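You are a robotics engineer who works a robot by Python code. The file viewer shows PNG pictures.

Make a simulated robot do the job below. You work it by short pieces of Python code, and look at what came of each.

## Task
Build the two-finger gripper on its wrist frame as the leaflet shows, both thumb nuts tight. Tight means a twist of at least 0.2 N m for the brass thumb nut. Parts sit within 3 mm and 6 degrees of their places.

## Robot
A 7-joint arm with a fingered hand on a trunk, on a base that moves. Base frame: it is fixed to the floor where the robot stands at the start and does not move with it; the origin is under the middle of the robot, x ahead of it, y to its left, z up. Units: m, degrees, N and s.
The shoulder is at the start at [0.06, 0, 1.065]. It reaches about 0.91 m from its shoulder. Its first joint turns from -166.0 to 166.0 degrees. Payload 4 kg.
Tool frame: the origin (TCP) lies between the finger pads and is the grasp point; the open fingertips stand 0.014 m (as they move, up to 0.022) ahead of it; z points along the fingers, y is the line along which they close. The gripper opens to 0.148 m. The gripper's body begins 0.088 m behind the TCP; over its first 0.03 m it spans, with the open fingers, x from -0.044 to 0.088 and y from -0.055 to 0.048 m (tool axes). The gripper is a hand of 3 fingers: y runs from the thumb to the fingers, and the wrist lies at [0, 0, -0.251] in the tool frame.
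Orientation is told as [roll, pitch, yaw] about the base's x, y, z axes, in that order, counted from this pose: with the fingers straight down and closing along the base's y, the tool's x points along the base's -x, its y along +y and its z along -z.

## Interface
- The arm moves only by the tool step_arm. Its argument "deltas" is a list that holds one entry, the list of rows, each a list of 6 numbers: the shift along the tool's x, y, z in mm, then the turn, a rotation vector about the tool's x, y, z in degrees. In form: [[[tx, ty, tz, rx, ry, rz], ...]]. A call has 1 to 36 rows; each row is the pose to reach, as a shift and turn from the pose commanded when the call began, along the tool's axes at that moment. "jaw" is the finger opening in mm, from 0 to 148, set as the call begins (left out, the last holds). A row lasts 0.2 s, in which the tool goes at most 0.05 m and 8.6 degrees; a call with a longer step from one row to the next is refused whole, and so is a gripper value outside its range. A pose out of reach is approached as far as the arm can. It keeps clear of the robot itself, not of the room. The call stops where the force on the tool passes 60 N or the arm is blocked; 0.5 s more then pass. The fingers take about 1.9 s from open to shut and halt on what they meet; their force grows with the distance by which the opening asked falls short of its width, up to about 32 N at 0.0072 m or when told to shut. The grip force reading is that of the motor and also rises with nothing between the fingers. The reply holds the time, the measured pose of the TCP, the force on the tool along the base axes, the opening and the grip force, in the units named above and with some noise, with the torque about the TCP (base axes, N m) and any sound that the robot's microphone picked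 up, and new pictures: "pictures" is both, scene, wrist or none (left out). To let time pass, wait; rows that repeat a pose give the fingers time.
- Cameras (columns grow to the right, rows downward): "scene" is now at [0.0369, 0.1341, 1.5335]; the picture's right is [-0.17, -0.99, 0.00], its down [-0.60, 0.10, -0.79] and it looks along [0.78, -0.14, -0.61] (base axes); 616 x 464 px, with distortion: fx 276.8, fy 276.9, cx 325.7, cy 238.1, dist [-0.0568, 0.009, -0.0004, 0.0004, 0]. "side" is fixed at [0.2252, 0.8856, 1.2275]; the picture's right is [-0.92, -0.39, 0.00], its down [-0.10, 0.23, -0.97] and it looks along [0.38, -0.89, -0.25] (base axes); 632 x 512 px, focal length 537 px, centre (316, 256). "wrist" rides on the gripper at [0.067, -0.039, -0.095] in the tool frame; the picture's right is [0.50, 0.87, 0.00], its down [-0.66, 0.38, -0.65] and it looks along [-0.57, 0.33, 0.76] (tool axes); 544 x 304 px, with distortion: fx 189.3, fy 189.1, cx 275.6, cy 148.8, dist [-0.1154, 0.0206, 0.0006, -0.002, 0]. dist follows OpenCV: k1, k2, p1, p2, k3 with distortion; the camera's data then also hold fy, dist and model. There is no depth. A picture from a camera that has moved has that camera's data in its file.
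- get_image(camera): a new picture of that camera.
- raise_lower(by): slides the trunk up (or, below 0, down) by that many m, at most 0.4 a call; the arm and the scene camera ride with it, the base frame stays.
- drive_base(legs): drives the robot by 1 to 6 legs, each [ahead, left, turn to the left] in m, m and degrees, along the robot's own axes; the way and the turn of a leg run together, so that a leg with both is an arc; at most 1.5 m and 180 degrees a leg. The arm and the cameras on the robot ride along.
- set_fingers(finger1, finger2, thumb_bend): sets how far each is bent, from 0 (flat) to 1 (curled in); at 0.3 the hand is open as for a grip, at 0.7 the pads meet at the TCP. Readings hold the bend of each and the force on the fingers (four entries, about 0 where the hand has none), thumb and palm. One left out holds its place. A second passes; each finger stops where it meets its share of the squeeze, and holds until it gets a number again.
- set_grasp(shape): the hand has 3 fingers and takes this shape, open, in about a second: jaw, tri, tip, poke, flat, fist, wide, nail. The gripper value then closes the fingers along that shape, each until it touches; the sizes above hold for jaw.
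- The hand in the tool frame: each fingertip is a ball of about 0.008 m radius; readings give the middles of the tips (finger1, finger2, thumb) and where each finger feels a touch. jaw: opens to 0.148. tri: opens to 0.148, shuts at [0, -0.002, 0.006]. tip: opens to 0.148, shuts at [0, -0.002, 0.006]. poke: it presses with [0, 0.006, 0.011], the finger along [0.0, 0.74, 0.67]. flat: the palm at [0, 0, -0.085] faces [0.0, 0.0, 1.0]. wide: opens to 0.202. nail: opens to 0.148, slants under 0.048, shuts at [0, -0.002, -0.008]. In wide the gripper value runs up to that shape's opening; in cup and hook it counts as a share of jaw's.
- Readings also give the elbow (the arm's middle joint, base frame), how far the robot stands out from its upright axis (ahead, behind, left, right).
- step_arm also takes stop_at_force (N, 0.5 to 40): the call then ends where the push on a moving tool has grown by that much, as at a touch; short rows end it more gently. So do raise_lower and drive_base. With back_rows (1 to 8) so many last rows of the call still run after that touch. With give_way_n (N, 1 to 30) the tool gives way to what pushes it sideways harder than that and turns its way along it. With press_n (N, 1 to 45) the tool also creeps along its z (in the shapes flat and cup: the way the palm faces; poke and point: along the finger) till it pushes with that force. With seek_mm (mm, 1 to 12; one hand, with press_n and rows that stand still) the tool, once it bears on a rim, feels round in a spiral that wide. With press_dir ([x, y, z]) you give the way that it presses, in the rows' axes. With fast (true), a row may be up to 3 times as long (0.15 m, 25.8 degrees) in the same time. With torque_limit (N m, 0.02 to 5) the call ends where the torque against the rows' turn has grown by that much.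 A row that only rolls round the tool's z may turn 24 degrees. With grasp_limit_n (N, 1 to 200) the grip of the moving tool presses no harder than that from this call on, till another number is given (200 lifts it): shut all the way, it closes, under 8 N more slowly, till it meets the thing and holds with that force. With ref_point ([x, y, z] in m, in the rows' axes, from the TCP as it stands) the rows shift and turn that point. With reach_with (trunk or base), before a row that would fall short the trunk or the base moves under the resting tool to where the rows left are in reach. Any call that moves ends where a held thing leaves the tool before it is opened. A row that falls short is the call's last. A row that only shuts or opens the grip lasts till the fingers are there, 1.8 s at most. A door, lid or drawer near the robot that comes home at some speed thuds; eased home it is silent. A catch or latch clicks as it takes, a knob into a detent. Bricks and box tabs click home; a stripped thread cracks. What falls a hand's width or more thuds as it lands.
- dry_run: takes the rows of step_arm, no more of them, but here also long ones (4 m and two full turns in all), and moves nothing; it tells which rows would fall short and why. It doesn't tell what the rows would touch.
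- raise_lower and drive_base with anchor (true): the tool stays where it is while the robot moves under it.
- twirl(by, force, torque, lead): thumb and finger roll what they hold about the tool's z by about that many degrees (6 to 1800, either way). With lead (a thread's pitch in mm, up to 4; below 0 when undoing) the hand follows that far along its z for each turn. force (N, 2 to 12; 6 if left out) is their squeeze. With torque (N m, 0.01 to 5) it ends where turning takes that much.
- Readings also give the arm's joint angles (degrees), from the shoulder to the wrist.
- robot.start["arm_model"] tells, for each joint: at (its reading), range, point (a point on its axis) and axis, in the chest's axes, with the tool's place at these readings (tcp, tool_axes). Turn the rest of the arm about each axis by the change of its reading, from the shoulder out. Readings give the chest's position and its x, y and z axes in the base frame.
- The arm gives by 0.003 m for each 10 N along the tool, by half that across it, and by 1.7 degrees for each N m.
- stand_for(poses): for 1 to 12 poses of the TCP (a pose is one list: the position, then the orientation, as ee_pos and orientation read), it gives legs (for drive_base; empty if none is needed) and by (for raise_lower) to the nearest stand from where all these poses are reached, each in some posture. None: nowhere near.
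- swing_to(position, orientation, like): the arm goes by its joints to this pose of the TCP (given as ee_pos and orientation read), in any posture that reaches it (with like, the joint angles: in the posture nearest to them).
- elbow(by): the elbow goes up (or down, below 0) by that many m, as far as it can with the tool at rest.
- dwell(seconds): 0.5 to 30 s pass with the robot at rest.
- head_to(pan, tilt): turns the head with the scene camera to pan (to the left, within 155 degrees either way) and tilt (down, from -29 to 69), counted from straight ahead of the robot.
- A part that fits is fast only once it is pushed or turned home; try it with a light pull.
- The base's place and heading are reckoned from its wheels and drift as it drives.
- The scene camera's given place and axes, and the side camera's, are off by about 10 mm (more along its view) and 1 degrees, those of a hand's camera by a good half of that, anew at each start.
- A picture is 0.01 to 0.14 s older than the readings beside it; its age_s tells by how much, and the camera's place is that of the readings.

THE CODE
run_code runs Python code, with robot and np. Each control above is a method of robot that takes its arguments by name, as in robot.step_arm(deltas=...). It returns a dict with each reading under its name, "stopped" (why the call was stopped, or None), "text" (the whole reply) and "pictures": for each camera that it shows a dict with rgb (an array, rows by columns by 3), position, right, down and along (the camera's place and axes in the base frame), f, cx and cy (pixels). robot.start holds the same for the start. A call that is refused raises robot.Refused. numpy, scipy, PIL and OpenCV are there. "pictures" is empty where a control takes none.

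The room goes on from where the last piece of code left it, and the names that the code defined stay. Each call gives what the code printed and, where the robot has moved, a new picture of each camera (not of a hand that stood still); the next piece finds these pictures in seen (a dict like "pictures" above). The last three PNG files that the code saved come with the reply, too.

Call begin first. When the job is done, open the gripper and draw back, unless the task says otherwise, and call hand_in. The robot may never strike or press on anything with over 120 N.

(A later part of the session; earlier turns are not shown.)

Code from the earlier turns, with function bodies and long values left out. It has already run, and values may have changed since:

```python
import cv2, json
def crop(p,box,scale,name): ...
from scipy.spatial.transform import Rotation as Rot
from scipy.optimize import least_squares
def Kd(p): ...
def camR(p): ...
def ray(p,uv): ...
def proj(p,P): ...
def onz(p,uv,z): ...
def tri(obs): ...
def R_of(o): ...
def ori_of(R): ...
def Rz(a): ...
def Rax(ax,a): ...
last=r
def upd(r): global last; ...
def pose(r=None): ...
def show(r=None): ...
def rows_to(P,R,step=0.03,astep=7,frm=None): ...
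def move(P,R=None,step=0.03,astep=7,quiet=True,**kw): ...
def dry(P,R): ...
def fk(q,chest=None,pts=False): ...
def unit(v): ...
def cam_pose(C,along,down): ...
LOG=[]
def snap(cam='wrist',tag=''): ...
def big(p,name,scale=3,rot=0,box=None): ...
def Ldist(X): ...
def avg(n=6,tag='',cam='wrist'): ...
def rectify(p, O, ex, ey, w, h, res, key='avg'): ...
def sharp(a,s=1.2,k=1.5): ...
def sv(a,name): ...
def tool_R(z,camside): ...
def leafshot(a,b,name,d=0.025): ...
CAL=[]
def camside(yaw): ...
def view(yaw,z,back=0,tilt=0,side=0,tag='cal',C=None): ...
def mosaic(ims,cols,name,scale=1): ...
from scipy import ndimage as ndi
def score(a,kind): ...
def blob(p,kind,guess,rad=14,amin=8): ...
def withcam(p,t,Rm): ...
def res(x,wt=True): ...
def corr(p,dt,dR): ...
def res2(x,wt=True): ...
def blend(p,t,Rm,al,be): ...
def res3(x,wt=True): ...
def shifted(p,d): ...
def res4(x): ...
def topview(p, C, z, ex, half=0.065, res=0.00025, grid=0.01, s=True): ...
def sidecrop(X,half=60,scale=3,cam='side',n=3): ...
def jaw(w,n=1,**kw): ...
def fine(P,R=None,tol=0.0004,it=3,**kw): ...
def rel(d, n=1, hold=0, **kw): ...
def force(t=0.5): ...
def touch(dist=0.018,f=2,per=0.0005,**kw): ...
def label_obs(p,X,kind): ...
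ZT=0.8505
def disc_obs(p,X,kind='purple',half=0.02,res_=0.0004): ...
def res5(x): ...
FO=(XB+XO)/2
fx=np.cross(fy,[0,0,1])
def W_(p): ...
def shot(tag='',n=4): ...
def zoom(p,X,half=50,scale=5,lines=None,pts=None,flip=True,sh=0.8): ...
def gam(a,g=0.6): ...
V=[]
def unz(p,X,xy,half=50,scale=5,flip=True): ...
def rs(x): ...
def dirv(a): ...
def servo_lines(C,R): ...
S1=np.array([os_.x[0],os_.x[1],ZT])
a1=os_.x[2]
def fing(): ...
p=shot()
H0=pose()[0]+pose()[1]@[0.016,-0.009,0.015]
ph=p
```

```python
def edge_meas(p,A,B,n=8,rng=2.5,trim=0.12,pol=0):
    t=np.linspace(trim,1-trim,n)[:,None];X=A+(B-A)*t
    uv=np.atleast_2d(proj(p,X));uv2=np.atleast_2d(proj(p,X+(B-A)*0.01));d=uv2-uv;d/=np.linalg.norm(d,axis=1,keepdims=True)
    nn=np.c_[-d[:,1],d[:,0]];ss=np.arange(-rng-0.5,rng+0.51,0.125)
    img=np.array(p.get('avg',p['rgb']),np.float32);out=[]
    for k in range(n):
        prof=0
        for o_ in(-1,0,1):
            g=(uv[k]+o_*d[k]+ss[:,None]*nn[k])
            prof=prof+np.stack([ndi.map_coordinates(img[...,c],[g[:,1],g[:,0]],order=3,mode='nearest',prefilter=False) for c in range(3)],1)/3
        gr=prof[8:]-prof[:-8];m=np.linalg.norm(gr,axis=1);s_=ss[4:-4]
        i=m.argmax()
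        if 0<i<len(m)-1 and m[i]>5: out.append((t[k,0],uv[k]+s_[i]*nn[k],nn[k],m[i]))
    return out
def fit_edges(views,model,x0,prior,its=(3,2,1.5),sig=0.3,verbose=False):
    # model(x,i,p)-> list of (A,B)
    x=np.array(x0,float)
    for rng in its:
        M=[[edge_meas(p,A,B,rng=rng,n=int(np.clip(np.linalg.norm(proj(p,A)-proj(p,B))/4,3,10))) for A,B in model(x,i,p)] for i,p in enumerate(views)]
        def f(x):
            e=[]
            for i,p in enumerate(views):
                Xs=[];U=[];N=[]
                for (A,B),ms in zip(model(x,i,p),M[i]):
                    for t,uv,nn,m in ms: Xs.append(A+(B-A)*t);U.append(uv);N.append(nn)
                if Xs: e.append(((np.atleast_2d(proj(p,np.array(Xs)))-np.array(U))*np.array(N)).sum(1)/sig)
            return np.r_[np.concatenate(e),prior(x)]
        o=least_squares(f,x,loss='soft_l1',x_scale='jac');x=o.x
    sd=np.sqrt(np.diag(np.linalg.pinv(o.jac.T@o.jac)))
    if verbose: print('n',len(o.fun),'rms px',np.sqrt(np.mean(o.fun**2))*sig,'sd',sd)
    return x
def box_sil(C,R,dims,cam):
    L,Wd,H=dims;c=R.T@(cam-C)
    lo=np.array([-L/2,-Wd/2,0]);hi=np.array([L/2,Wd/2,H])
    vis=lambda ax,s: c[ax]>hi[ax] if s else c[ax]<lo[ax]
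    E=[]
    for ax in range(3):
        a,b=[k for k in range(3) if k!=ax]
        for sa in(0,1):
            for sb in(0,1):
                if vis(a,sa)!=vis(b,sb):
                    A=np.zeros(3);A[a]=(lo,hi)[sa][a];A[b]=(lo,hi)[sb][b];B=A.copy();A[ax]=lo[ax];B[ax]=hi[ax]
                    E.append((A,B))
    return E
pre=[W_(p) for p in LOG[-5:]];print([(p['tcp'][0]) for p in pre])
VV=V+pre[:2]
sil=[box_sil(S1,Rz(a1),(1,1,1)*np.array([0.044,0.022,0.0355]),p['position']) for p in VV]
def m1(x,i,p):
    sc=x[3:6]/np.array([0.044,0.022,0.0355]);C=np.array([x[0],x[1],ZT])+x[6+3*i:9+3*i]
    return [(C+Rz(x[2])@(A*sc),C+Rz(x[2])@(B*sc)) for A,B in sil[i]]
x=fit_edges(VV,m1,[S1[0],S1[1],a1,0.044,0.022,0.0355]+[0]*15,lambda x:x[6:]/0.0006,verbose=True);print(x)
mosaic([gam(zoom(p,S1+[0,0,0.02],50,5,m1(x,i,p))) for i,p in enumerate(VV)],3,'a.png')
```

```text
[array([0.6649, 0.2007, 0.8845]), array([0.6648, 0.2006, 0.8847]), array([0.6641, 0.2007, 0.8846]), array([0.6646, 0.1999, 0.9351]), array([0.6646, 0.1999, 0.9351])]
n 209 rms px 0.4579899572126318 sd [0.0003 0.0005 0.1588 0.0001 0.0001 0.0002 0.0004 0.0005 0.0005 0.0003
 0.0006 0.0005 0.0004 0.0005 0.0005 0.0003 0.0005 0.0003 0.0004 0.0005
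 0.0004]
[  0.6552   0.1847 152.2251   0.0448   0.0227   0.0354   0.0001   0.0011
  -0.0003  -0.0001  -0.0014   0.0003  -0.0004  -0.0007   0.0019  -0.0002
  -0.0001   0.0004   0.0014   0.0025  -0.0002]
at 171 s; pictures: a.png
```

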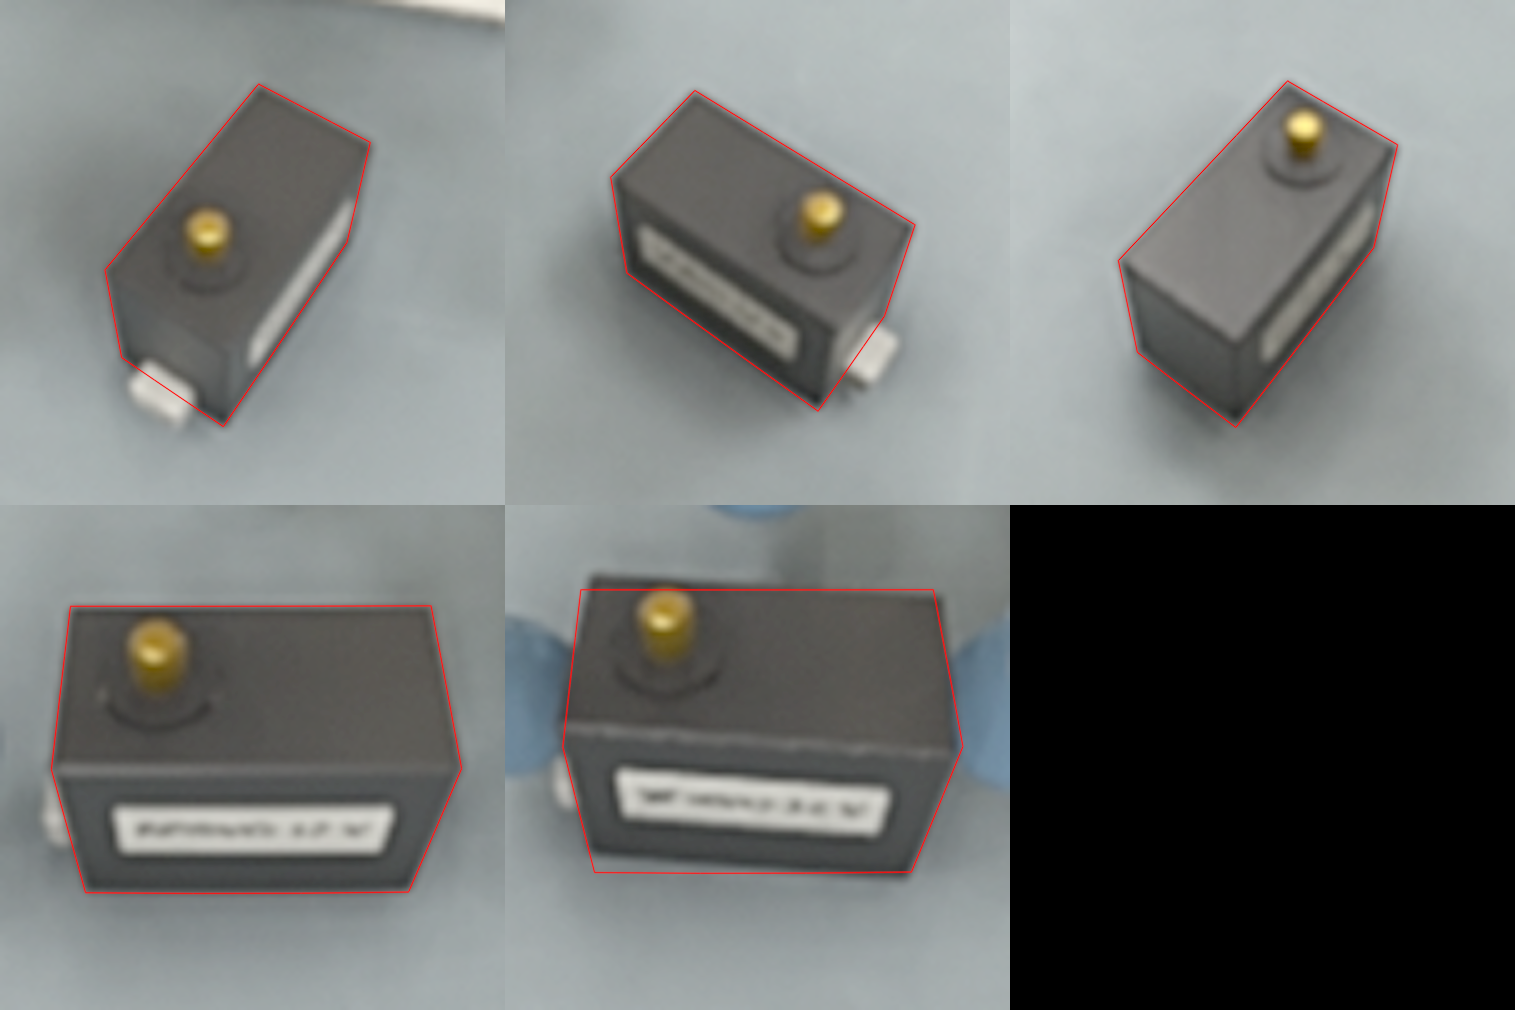

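```python
VV=V+[W_(LOG[-6]),W_(LOG[-5])]
D0=np.array([0.044,0.022,0.0355])
def label_edges(side,Wd,lw,z0,z1):
    y=side*Wd/2;c=[np.array([a*lw,y,z]) for a,z in((1,z0),(-1,z0),(-1,z1),(1,z1))]
    return [(c[i],c[(i+1)%4]) for i in range(4)]
sil=[[e for e in box_sil(S1,Rz(a1),D0,p['position']) if not(e[0][2]==0 and e[1][2]==0 and e[0][0]>0 and e[1][0]>0)] for p in VV]
def m1(x,i,p):
    sc=x[3:6]/D0;C=np.array([x[0],x[1],ZT])+x[9+3*i:12+3*i]
    E=[(A*sc,B*sc) for A,B in sil[i]]
    if i>=3: E+=label_edges(1,x[4],*x[6:9])
    return [(C+Rz(x[2])@A,C+Rz(x[2])@B) for A,B in E]
x=fit_edges(VV,m1,[S1[0],S1[1],a1,0.0445,0.0225,0.0355,0.017,0.012,0.026]+[0]*15,lambda x:x[9:]/0.0006,verbose=True);print(x)
SD=x[3:6].copy();SL=x[6:9].copy()
def fit_servo(p,C0,R0_,prior_sig=(0.005,8),label=True,its=(5,3,2,1.5),skip=None):
    E=[e for e in box_sil(C0,R0_,SD,p['position']) if not(e[0][2]==0 and e[1][2]==0 and e[0][0]>0 and e[1][0]>0)]
    if skip: E=[e for e in E if not skip(*e)]
    side=np.sign((R0_.T@(p['position']-C0))[1]);EL=label_edges(side,SD[1],*SL) if label else []
    def PR(x): 
        R=Rot.from_rotvec(x[3:6],degrees=True).as_matrix()@R0_;return C0+x[:3]+(R0_-R)@[0,0,0.025],R
    def m(x,i,p,EE=None):
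        C,R=PR(x);return [(C+R@A,C+R@B) for A,B in EE]
    pr=lambda x:np.r_[x[:3]/prior_sig[0],x[3:]/prior_sig[1]]
    x=fit_edges([p],lambda x,i,p:m(x,i,p,E),np.zeros(6),pr,its=its[:2])
    x=fit_edges([p],lambda x,i,p:m(x,i,p,E+EL),x,pr,its=its[2:],verbose=True)
    return PR(x)+(m(x,0,p,E+EL),)
P,R=ph['tcp']
C,Rs,E=fit_servo(ph,P+R@[0.0155,-0.004,0.037],Rz(a1-2))
print(R.T@(C-P),Rot.from_matrix(Rs).as_euler('ZYX',degrees=True))
mosaic([gam(zoom(VV[4],S1+[0,0,0.02],50,6,m1(x,4,VV[4]))),gam(zoom(ph,C+[0,0,0.02],50,6,E))],2,'a.png')
```

```text
n 257 rms px 0.20435217135659206 sd [0.0003 0.0004 0.1213 0.0001 0.0001 0.0002 0.0001 0.0002 0.0002 0.0004
 0.0004 0.0004 0.0003 0.0005 0.0004 0.0004 0.0004 0.0005 0.0003 0.0004
 0.0004 0.0003 0.0004 0.0003]
[  0.6549   0.1847 152.3248   0.045    0.023    0.0353   0.0165   0.0135
   0.0264  -0.       0.0009   0.0002   0.0002  -0.0015   0.0001  -0.0003
  -0.0007   0.0014  -0.0002   0.0004  -0.0001   0.0003   0.0002  -0.    ]
n 78 rms px 0.2500681893544082 sd [0.0001 0.0001 0.0002 0.2494 0.306  0.292 ]
[ 0.0137 -0.0022  0.0381] [149.3548   0.0058   1.1615]
at 171 s; pictures: a.png
```

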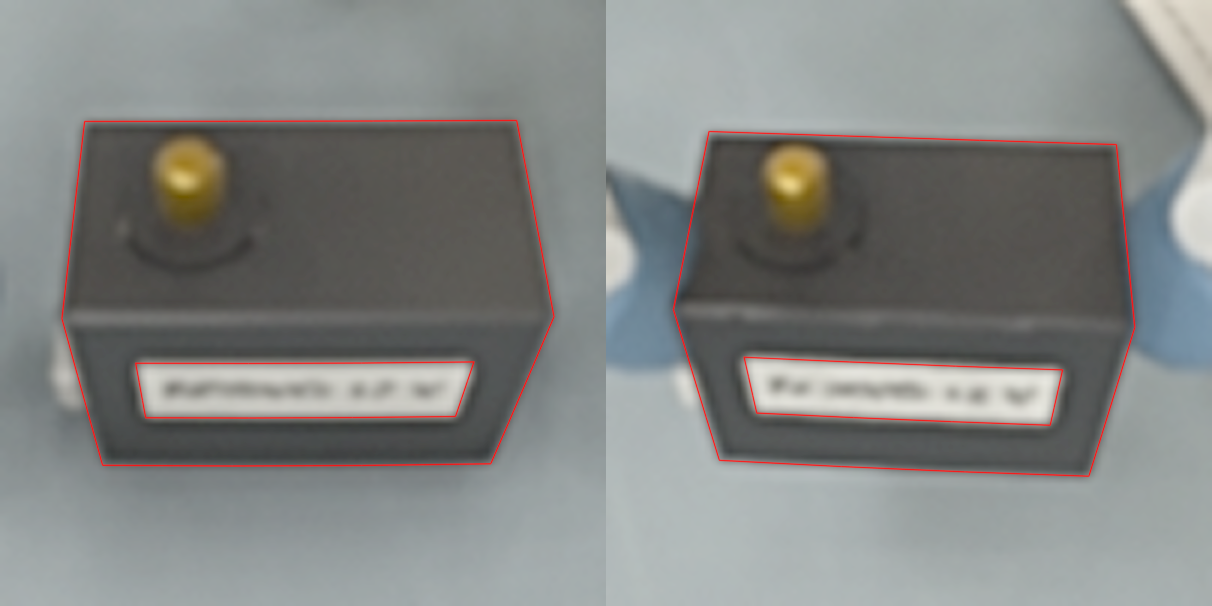

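```python
P,R=ph['tcp'];hC=R.T@(C-P);hR=R.T@Rs
FY=np.degrees(np.arctan2(fx[1],fx[0]))
def tcp_for(Cg,Rg,hC,hR):
    R=Rg@hR.T;return np.array(Cg)-R@hC,R
Pk=FO+0.0166*fx
Pg,Rg=tcp_for(Pk,Rz(FY+90),hC,hR);print(Pg,ori_of(Rg))
P,R=pose();move([P[0],P[1],1.05],R,step=0.02)
move([Pg[0],Pg[1],1.05],Rg,step=0.02,astep=5)
fine([Pg[0],Pg[1],1.035],Rg);p=shot();z1=zoom(p,Pk+[0,0,0.05],100,3)
fine(Pg+[0,0,0.025],Rg,step=0.008,stop_at_force=3);show();fing()
p=shot();mosaic([z1,zoom(p,Pk+[0,0,0.02],100,3)],2,'a.png')
```

```text
[ 0.5652 -0.1326  0.9369] [  0.5352  -0.6308 -34.2847]
t 183.2 pos [0.5661, -0.1308, 0.9622] ori [0.1, -0.5, -34.2] F [-0.7, 0.5, -0.5] M [-0.03, 0.0, -0.03] w 0.04 gf 6.5 stop None
   >> touch: [[0.0251, 0.0165, 0.0106], -, [0.0024, -0.0231, 0.0095]]
   >> joints allow a turn about the tool's z of: [300.0, -90.0]
  w 0.04 gf 6.5 ff [6.5, 0.0, 0.0, 0.1, 6.5, 0.0] tips [[0.0277, 0.0194, 0.0108], [-0.035, 0.0197, 0.0066], [0.0, -0.0265, 0.0102]] touch [[0.0251, 0.0165, 0.0106], None, [0.0024, -0.0231, 0.0095]] F [-0.7, 0.5, -0.5]
at 183 s; pictures: scene, wrist, side, a.png
```

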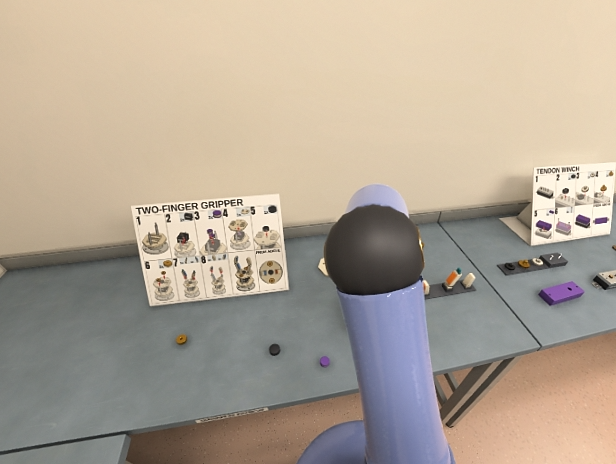

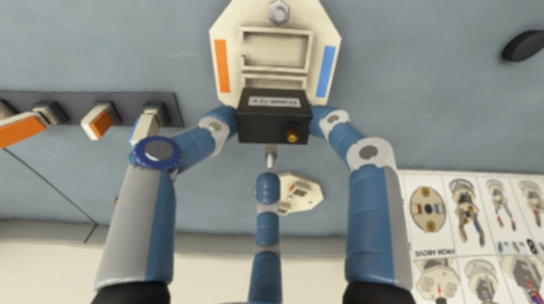

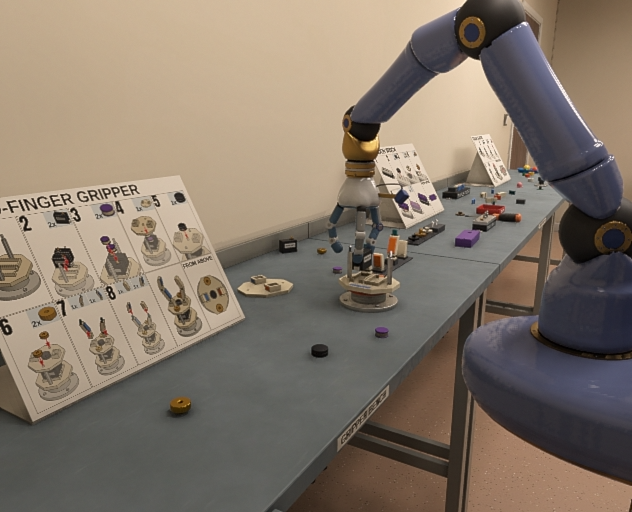

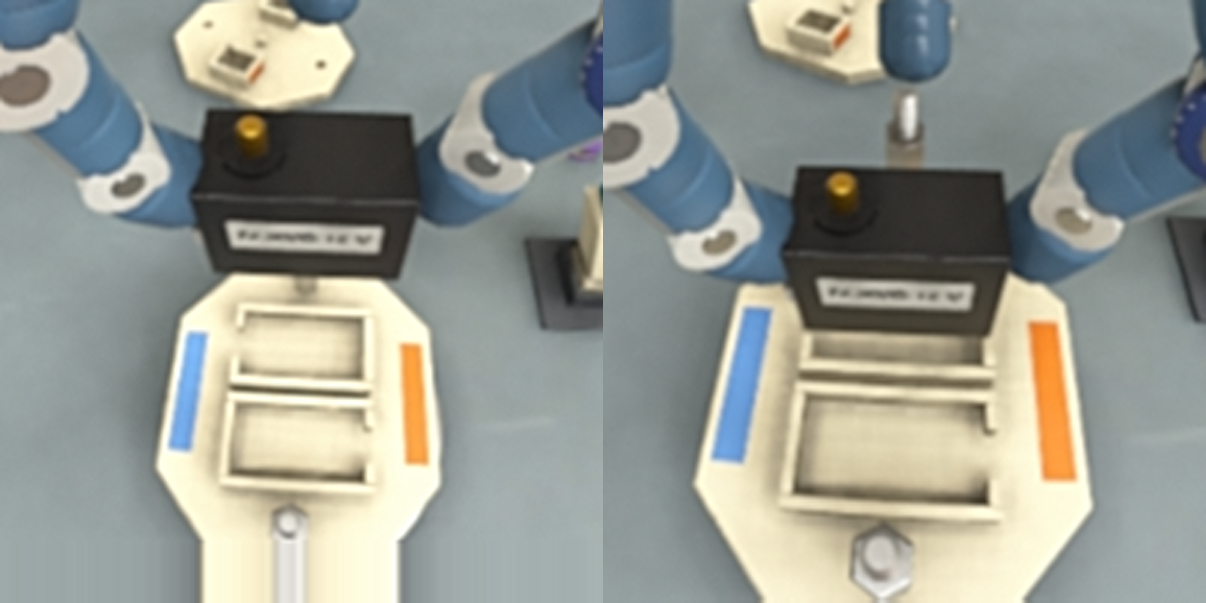

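```python
def rect_e(x0,x1,y0,y1,z):
    c=[np.array(v,float) for v in((x0,y0,z),(x1,y0,z),(x1,y1,z),(x0,y1,z))];return [(c[i],c[(i+1)%4]) for i in range(4)]
def lab_e(d): return rect_e(-d[0],d[0],d[1],d[2],0)+rect_e(-d[0],d[0],-d[2],-d[1],0)
VV=[W_(q) for q in CAL]
def mf(x,i,p):
    C=np.array([x[0],x[1],0.8988])+x[6+3*i:9+3*i];R=Rz(x[2]);return [(C+R@A,C+R@B) for A,B in lab_e(x[3:6])]
x=fit_edges(VV,mf,[FO[0],FO[1],FY,0.0215,0.038,0.0465]+[0]*36,lambda x:x[6:]/0.0007,verbose=False);print(x[:6])
LD=x[3:6].copy();FO=np.array([x[0],x[1],0.8988]);FY=x[2];fx=dirv(FY);fy=dirv(FY+90)
def fit_frame(p,C0=None,yaw0=None,zs=0.0007,extra=None,its=(4,2,1.5),use=None):
    C0=FO if C0 is None else C0;yaw0=FY if yaw0 is None else yaw0
    E=lab_e(LD)
    if use is not None: E=[E[k] for k in use]
    def m(x,i,p): C=C0+x[:3];R=Rz(yaw0+x[3]);return [(C+R@A,C+R@B) for A,B in E]
    x=fit_edges([p],m,np.zeros(4),lambda x:np.r_[x[:2]/0.005,x[2]/zs,x[3]/3],its=its)
    return C0+x[:3],yaw0+x[3],m(x,0,p)
def servo_vs(p,xs=1):
    P,R=p['tcp'];C,Rs,E=fit_servo(p,P+R@hC,R@hR,its=(3,2,1.5,1.5))
    Cf,yf,Ef=fit_frame(p)
    rel_=Rz(yf).T@(C-Cf);eul=Rot.from_matrix(Rz(yf).T@Rs).as_euler('ZYX',degrees=True)
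    print('frame off',np.round((Cf-FO)*1000,2),round(yf-FY,2),'servo in frame',np.round(rel_*1000,2),np.round(eul,2),'hC',np.round(R.T@(C-P)*1000,2))
    return rel_,eul,E+Ef,Cf,yf
rr=servo_vs(p);sv(zoom(p,Pk+[0,0,0.01],80,6,rr[2]+[(rr[3]+Rz(rr[4])@A,rr[3]+Rz(rr[4])@B) for A,B in rect_e(0.0045,0.0287,-0.0232,0.0232,0.008)+rect_e(-0.0287,-0.0045,-0.0232,0.0232,0.008)]),'a.png')
for d in ([0,0,0],[0,0,-0.0005],[0,0,0.0005],[0,-0.001,0],[0,0,0],[0,0,-0.002]):
    rel(d);p=shot();print(d,last['ee_pos'],last['orientation']);servo_vs(p)
```

```text
[ 0.5366 -0.1248 -7.3647  0.0217  0.0381  0.0499]
n 77 rms px 0.301590066870289 sd [0.0001 0.     0.0002 0.3458 0.2274 0.3092]
frame off [ 0.61  1.33 -0.6 ] -0.06 servo in frame [16.83  0.48 25.71] [90.69  0.37  0.22] hC [13.57 -2.21 38.18]
[0, 0, 0] [0.566, -0.131, 0.9622] [0.1, -0.6, -34.2]
n 77 rms px 0.2983871782993997 sd [0.0001 0.     0.0002 0.3455 0.2299 0.3101]
frame off [ 0.73  1.02 -0.54] -0.02 servo in frame [16.65  0.51 25.64] [90.6   0.45  0.13] hC [13.57 -2.23 38.16]
[0, 0, -0.0005] [0.5661, -0.131, 0.9623] [0.1, -0.6, -34.2]
n 77 rms px 0.3119810660337872 sd [0.0001 0.     0.0002 0.3408 0.2281 0.3108]
frame off [ 0.6   1.15 -0.49] 0.02 servo in frame [16.87  0.44 25.68] [90.6   0.35  0.17] hC [13.61 -2.21 38.16]
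[0, 0, 0.0005] [0.5658, -0.1336, 0.9629] [0.1, -0.6, -34.2]
n 77 rms px 0.3195331605332276 sd [0.0001 0.0001 0.0002 0.3631 0.2295 0.3194]
frame off [ 0.52 -0.97 -0.2 ] 0.0 servo in frame [16.74 -0.09 25.98] [90.57  0.4   0.12] hC [13.57 -2.21 38.18]
[0, -0.001, 0] [0.5661, -0.1336, 0.9612] [0.1, -0.6, -34.2]
n 77 rms px 0.3031835231467583 sd [0.0001 0.0001 0.0002 0.3471 0.2306 0.3101]
frame off [ 1.09  0.06 -1.95] 0.08 servo in frame [16.58 -1.16 26.07] [90.52  0.38  0.13] hC [13.6  -2.21 38.13]
[0, 0, 0] [0.5661, -0.1335, 0.9611] [0.1, -0.6, -34.2]
n 77 rms px 0.3074479266139672 sd [0.0001 0.     0.0002 0.3436 0.2257 0.307 ]
frame off [ 1.14  0.43 -1.82] 0.05 servo in frame [16.58 -1.42 25.81] [90.56  0.38  0.13] hC [13.59 -2.21 38.17]
[0, 0, -0.002] [0.5654, -0.1337, 0.961] [0.1, -0.6, -34.2]
n 76 rms px 0.2801199833642112 sd [0.0001 0.0001 0.0002 0.3475 0.2289 0.3115]
frame off [ 0.23  0.23 -0.8 ] 0.03 servo in frame [16.79 -1.39 24.68] [90.6   0.33  0.13] hC [13.58 -2.2  38.17]
at 186 s; pictures: scene, wrist, side, a.png
```

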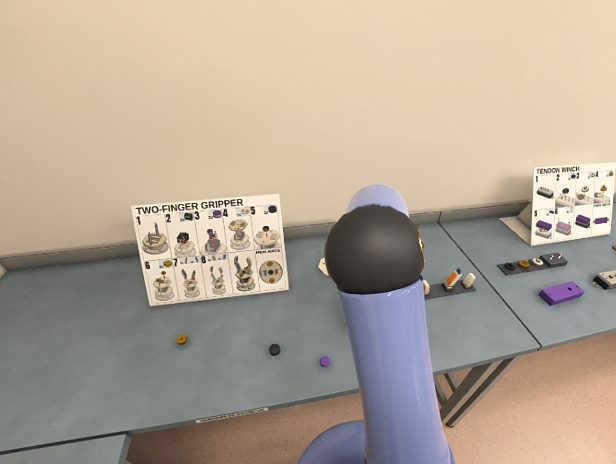

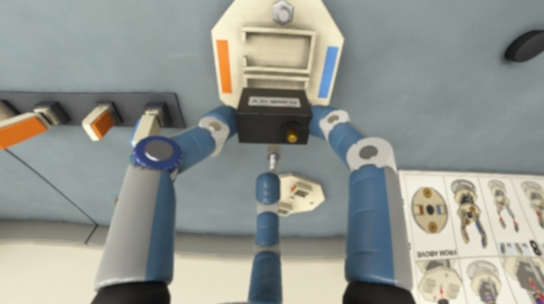

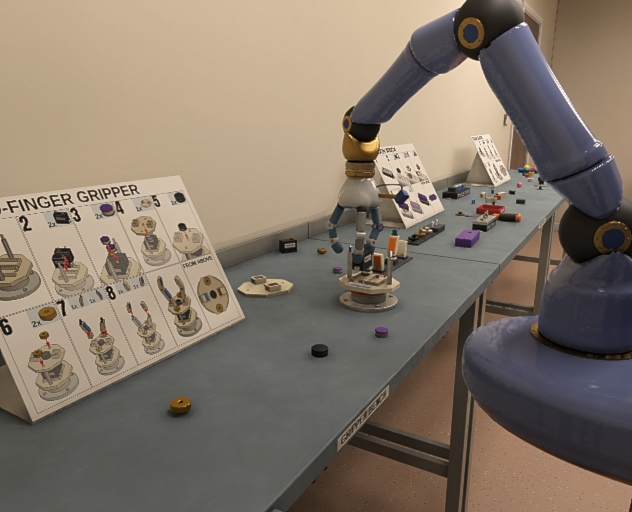

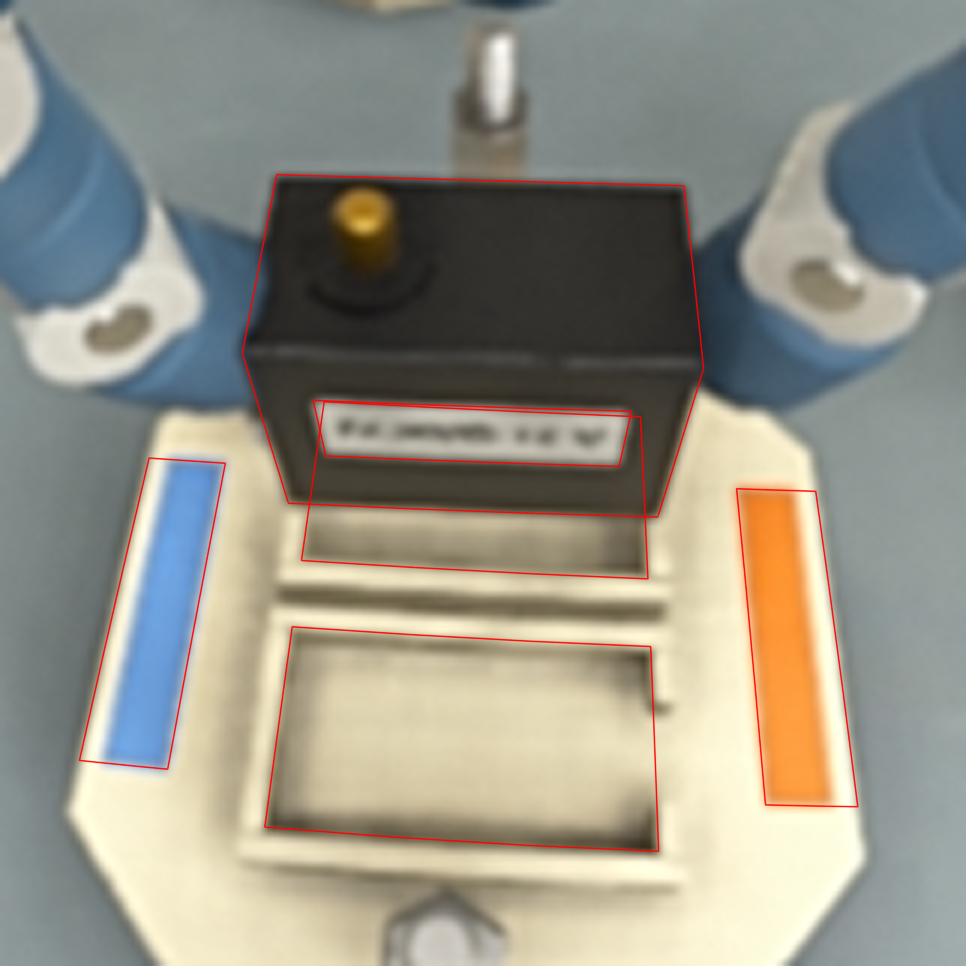

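```python
def lab_e(d): return rect_e(-d[0],d[0],d[1],d[2],0)+rect_e(-d[0],d[0],-d[2],-d[1],0)+[(np.array([-0.024,s_*0.04995,0]),np.array([0.024,s_*0.04995,0])) for s_ in(1,-1)]
LD=np.array([0.0217,0.0381,0.0463])
def fit_frame(p,C0=None,yaw0=None,zs=0.001,use=None):
    C0=FO if C0 is None else C0;yaw0=FY if yaw0 is None else yaw0
    E=lab_e(LD);x=np.zeros(4)
    def m(x,EE): C=C0+x[:3];R=Rz(yaw0+x[3]);return [(C+R@A,C+R@B) for A,B in EE]
    pr=lambda x:np.r_[x[:2]/0.005,x[2]/zs,x[3]/3]
    E1=[E[k] for k in(0,1,3,5,6,7) if use is None or k in use]
    x=fit_edges([p],lambda x,i,p:m(x,E1),x,pr,its=(4,2))
    if use is not None: E=[E[k] for k in use]
    x=fit_edges([p],lambda x,i,p:m(x,E),x,pr,its=(1.2,1.2))
    return C0+x[:3],yaw0+x[3],m(x,E)
def relpose(d,rv=(0,0,0),about=None,n=1,hold=0,**kw):
    # base-frame shift d and base-frame rotation vector rv (deg) about a point
    P,R=pose();Q=Rot.from_rotvec(rv,degrees=True).as_matrix()
    d=np.array(d,float)
    if about is not None: d=d+(Q-np.eye(3))@(P-about)
    t=R.T@d*1000;w=R.T@np.array(rv,float)
    rows=[list(np.r_[t,w]*(i+1)/n) for i in range(n)]+[list(np.r_[t,w])]*hold
    return upd(robot.step_arm(deltas=[rows],**kw))
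def servo_step(goal,gyaw,n=2,**kw):
    p=shot();rel_,eul,E,Cf,yf=servo_vs(p)
    d=Rz(yf)@(np.array(goal)-rel_);Rs=Rz(yf)@Rot.from_euler('ZYX',eul,degrees=True).as_matrix()
    rv=Rot.from_matrix(Rz(yf+gyaw)@Rs.T).as_rotvec(degrees=True)
    relpose(d,rv,about=Cf+Rz(yf)@rel_,n=n,**kw)
    if last['stopped']: show()
servo_step([0.0166,0,0.014],90,n=4,stop_at_force=2)
servo_step([0.0166,0,0.0105],90,n=3,stop_at_force=2)
p=shot();rr=servo_vs(p)
def pock(rr): return [(rr[3]+Rz(rr[4])@A,rr[3]+Rz(rr[4])@B) for A,B in rect_e(0.0045,0.0287,-0.0232,0.0232,0.008)+rect_e(-0.0287,-0.0045,-0.0232,0.0232,0.008)]
sv(zoom(p,Pk+[0,0,0.01],80,6,rr[2]+pock(rr)[4:]),'a.png');print(force())
```

```text
n 77 rms px 0.3198924116042175 sd [0.0001 0.     0.0002 0.3405 0.2278 0.3077]
frame off [ 0.17  0.25 -0.48] 0.02 servo in frame [16.84 -1.42 24.4 ] [90.61  0.41  0.11] hC [13.59 -2.22 38.13]
n 77 rms px 0.29943401152805577 sd [0.0001 0.     0.0002 0.3561 0.235  0.3186]
frame off [ 0.7   0.66 -2.26] -0.2 servo in frame [16.86 -0.16 14.19] [90.13  0.07  0.14] hC [13.63 -2.28 38.14]
n 77 rms px 0.3763737689902313 sd [0.0001 0.0001 0.0002 0.4349 0.2892 0.393 ]
frame off [-0.33  0.88 -1.66] 0.04 servo in frame [15.25  0.35 10.33] [90.16 -0.05  1.37] hC [14.23 -2.54 38.09]
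[ 0.1   0.02 -0.04]
at 188 s; pictures: scene, wrist, side, a.png
```

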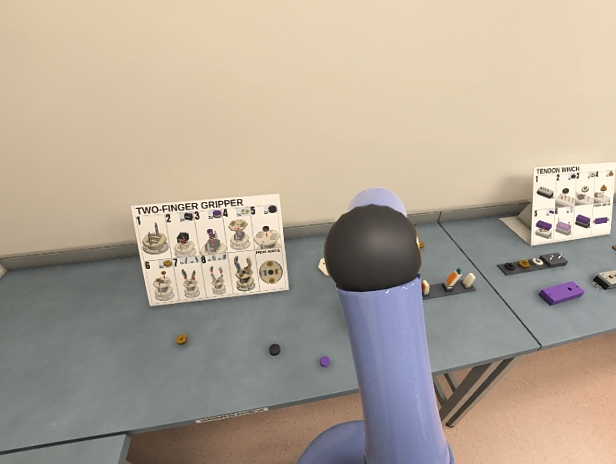

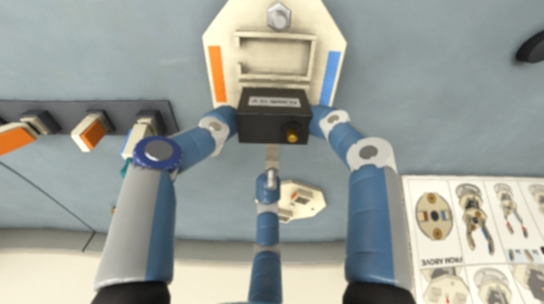

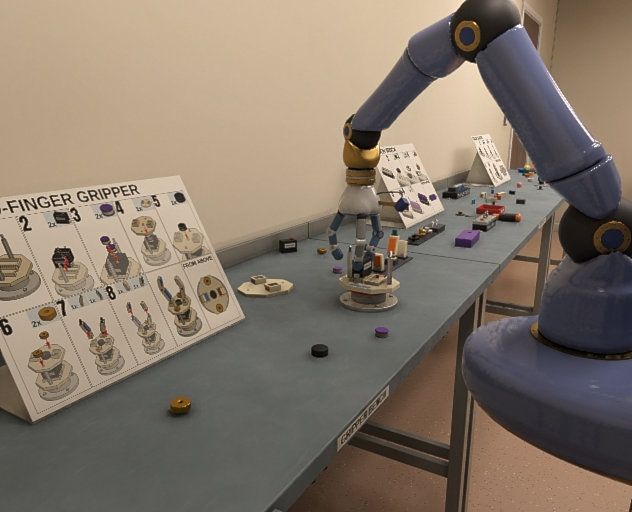

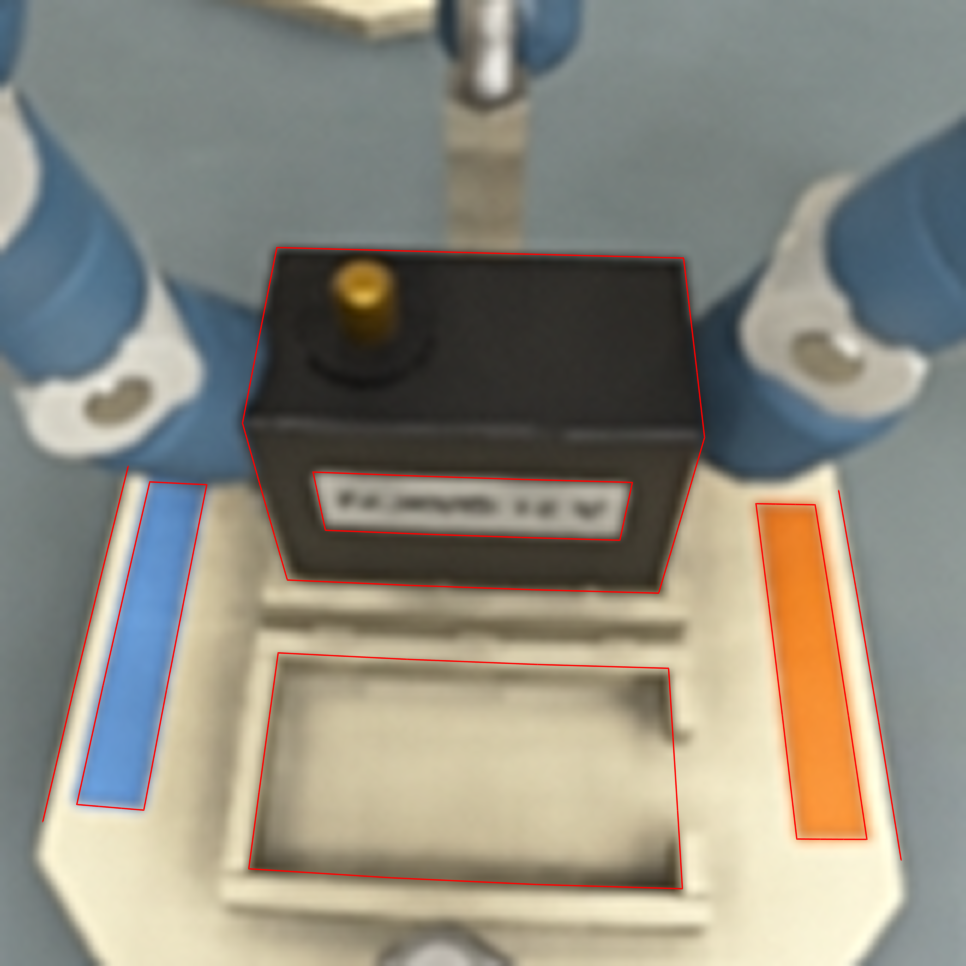

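```python
a=LOG[-1]['avg'];b=LOG[-2]['avg']
mosaic([cv2.resize(np.float32(v[50:160,200:350]),None,fx=5,fy=5,interpolation=cv2.INTER_CUBIC) for v in (gam(b),gam(a),128+3*(a-b))],2,'a.png')
for q in LOG[-3:]:
    q=W_(q);P,R=q['tcp']
    for use in (None,[1,3,5,7,8,9,0,2,4,6][:4]+[8,9],[0,2,3,4,6,7,8,9]):
        Cf,yf,_=fit_frame(q,use=use);print(use,np.round(Rz(yf).T@(P+R@np.array([0.0136,-0.00225,0.03814])-Cf)*1000,2))
```

```text
None [16.82 -1.43 24.39]
[1, 3, 5, 7, 8, 9] [16.58 -1.42 25.18]
[0, 2, 3, 4, 6, 7, 8, 9] [16.85 -1.43 24.45]
None [16.9  -0.15 14.19]
[1, 3, 5, 7, 8, 9] [17.15  0.49 13.4 ]
[0, 2, 3, 4, 6, 7, 8, 9] [16.92 -0.15 14.25]
None [15.94  0.32 10.29]
[1, 3, 5, 7, 8, 9] [15.76  0.39 11.  ]
[0, 2, 3, 4, 6, 7, 8, 9] [15.97  0.34 10.31]
at 188 s; pictures: a.png
```

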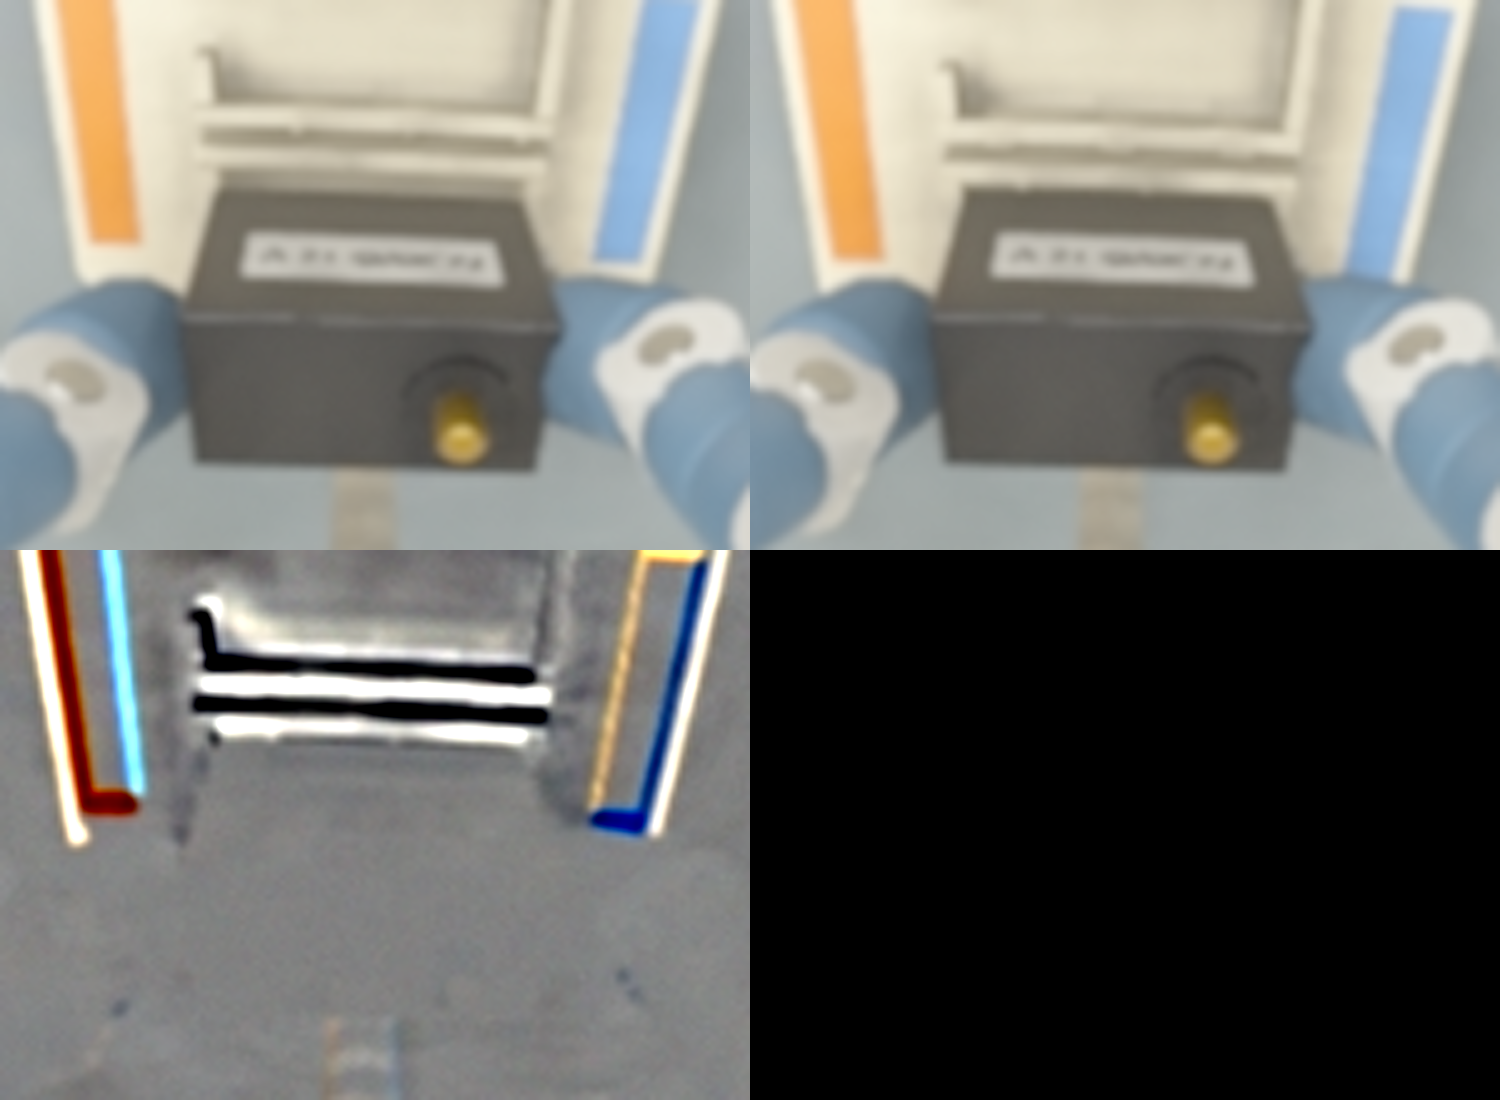

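```python
hC=np.array([0.0136,-0.00225,0.03814])
def held_vs(p,use=None):
    P,R=p['tcp'];Cf,yf,E=fit_frame(p,use=use);r_=Rz(yf).T@(P+R@hC-Cf)
    print('held in frame',np.round(r_*1000,2),np.round(Rot.from_matrix(Rz(yf).T@R@hR).as_euler('ZYX',degrees=True),2));return r_,Cf,yf,E
rel(0.0008*fx-0.0002*fy);p=shot();held_vs(p,[0,2,3,4,6,7,8,9])
r=touch(0.006,2.0,per=0.0004);show();p=shot();held_vs(p,[0,2,3,4,6,7,8,9]);print(force());fing()
sv(zoom(p,Pk+[0,0,0.01],80,5),'a.png')
```

```text
held in frame [16.67 -0.47  9.85] [89.75 -0.03  0.13]
t 192.0 pos [0.5655, -0.1326, 0.9391] ori [0.5, -0.5, -34.8] F [-1.0, -0.7, -0.8] M [0.0, -0.03, 0.02] w 0.04 gf 6.7 stop None
   >> touch: [[0.0243, 0.0171, 0.0107], -, [0.0022, -0.0231, 0.0095]]
   >> joints allow a turn about the tool's z of: [300.0, -90.0]
held in frame [17.68  0.54  4.27] [89.73 -0.03  0.13]
[ 0.11  0.1  -0.47]
  w 0.04 gf 6.5 ff [6.6, 0.0, 0.0, 0.0, 6.5, 0.0] tips [[0.0277, 0.0194, 0.0108], [-0.035, 0.0197, 0.0066], [0.0, -0.0265, 0.0102]] touch [[0.025, 0.0177, 0.0105], None, [0.0031, -0.0236, 0.0095]] F [0.11, 0.1, -0.47]
at 192 s; pictures: scene, wrist, side, a.png
```

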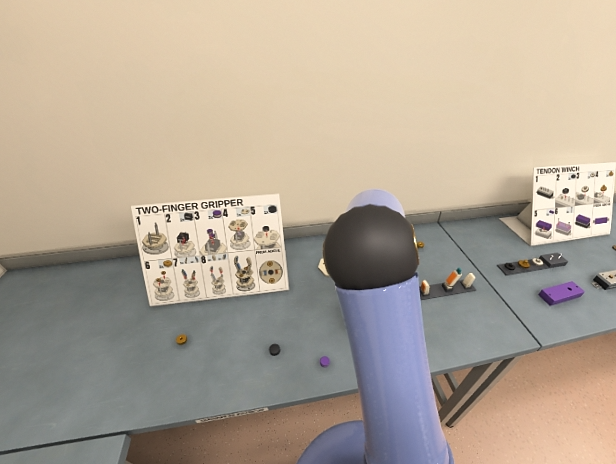

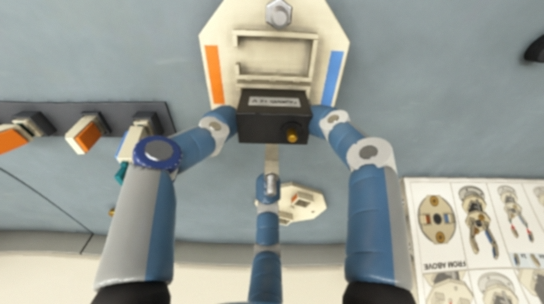

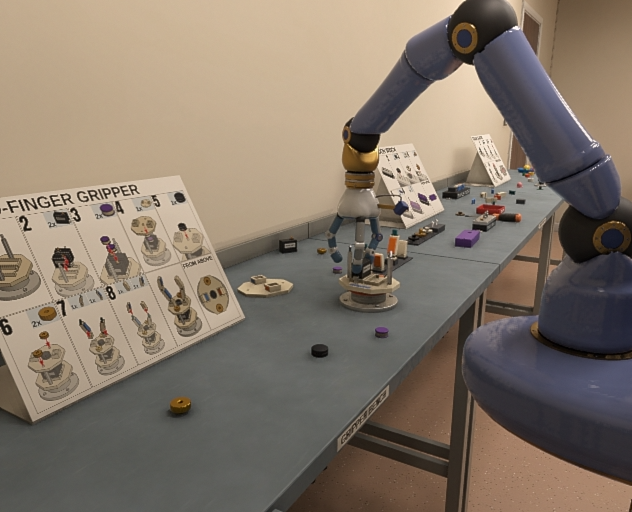

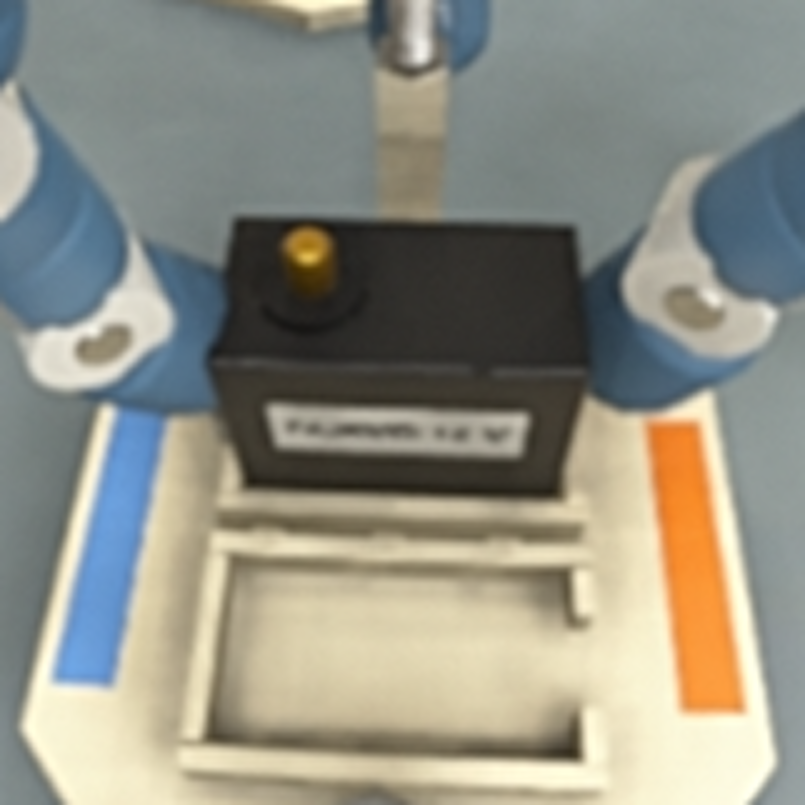

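```python
rel(-0.0005*fx)
r=touch(0.010,5.0,per=0.0004);show();p=shot();held_vs(p,[0,2,3,4,6,7,8,9]);print(force());fing()
sv(zoom(p,Pk+[0,0,0.01],80,5),'a.png')
```

```text
t 197.1 pos [0.5655, -0.133, 0.9373] ori [0.5, -0.5, -34.8] F [1.1, -0.3, 0.8] M [0.0, 0.01, 0.0] w 0.04 gf 6.8 stop stopped in row 17: the force on the tool changed by as much as was asked; the commanded pose now lies on the row's line, as far along as the tool got
   >> touch: [[0.0249, 0.017, 0.0112], -, [0.0024, -0.0222, 0.0103]]
   >> joints allow a turn about the tool's z of: [300.0, -150.0]
   >> stopped in row 17: the force on the tool changed by as much as was asked; the commanded pose now lies on the row's line, as far along as the tool got
held in frame [16.38 -0.22  0.06] [89.79 -0.03  0.13]
[ 0.31 -0.18  0.67]
  w 0.04 gf 6.6 ff [6.9, 0.1, 0.0, 0.1, 7.3, 0.0] tips [[0.0277, 0.0194, 0.0108], [-0.035, 0.0197, 0.0066], [0.0, -0.0265, 0.0102]] touch [[0.0256, 0.0169, 0.0103], None, [0.0028, -0.0219, 0.0106]] F [0.31, -0.18, 0.67]
at 198 s; pictures: scene, wrist, side, a.png
```

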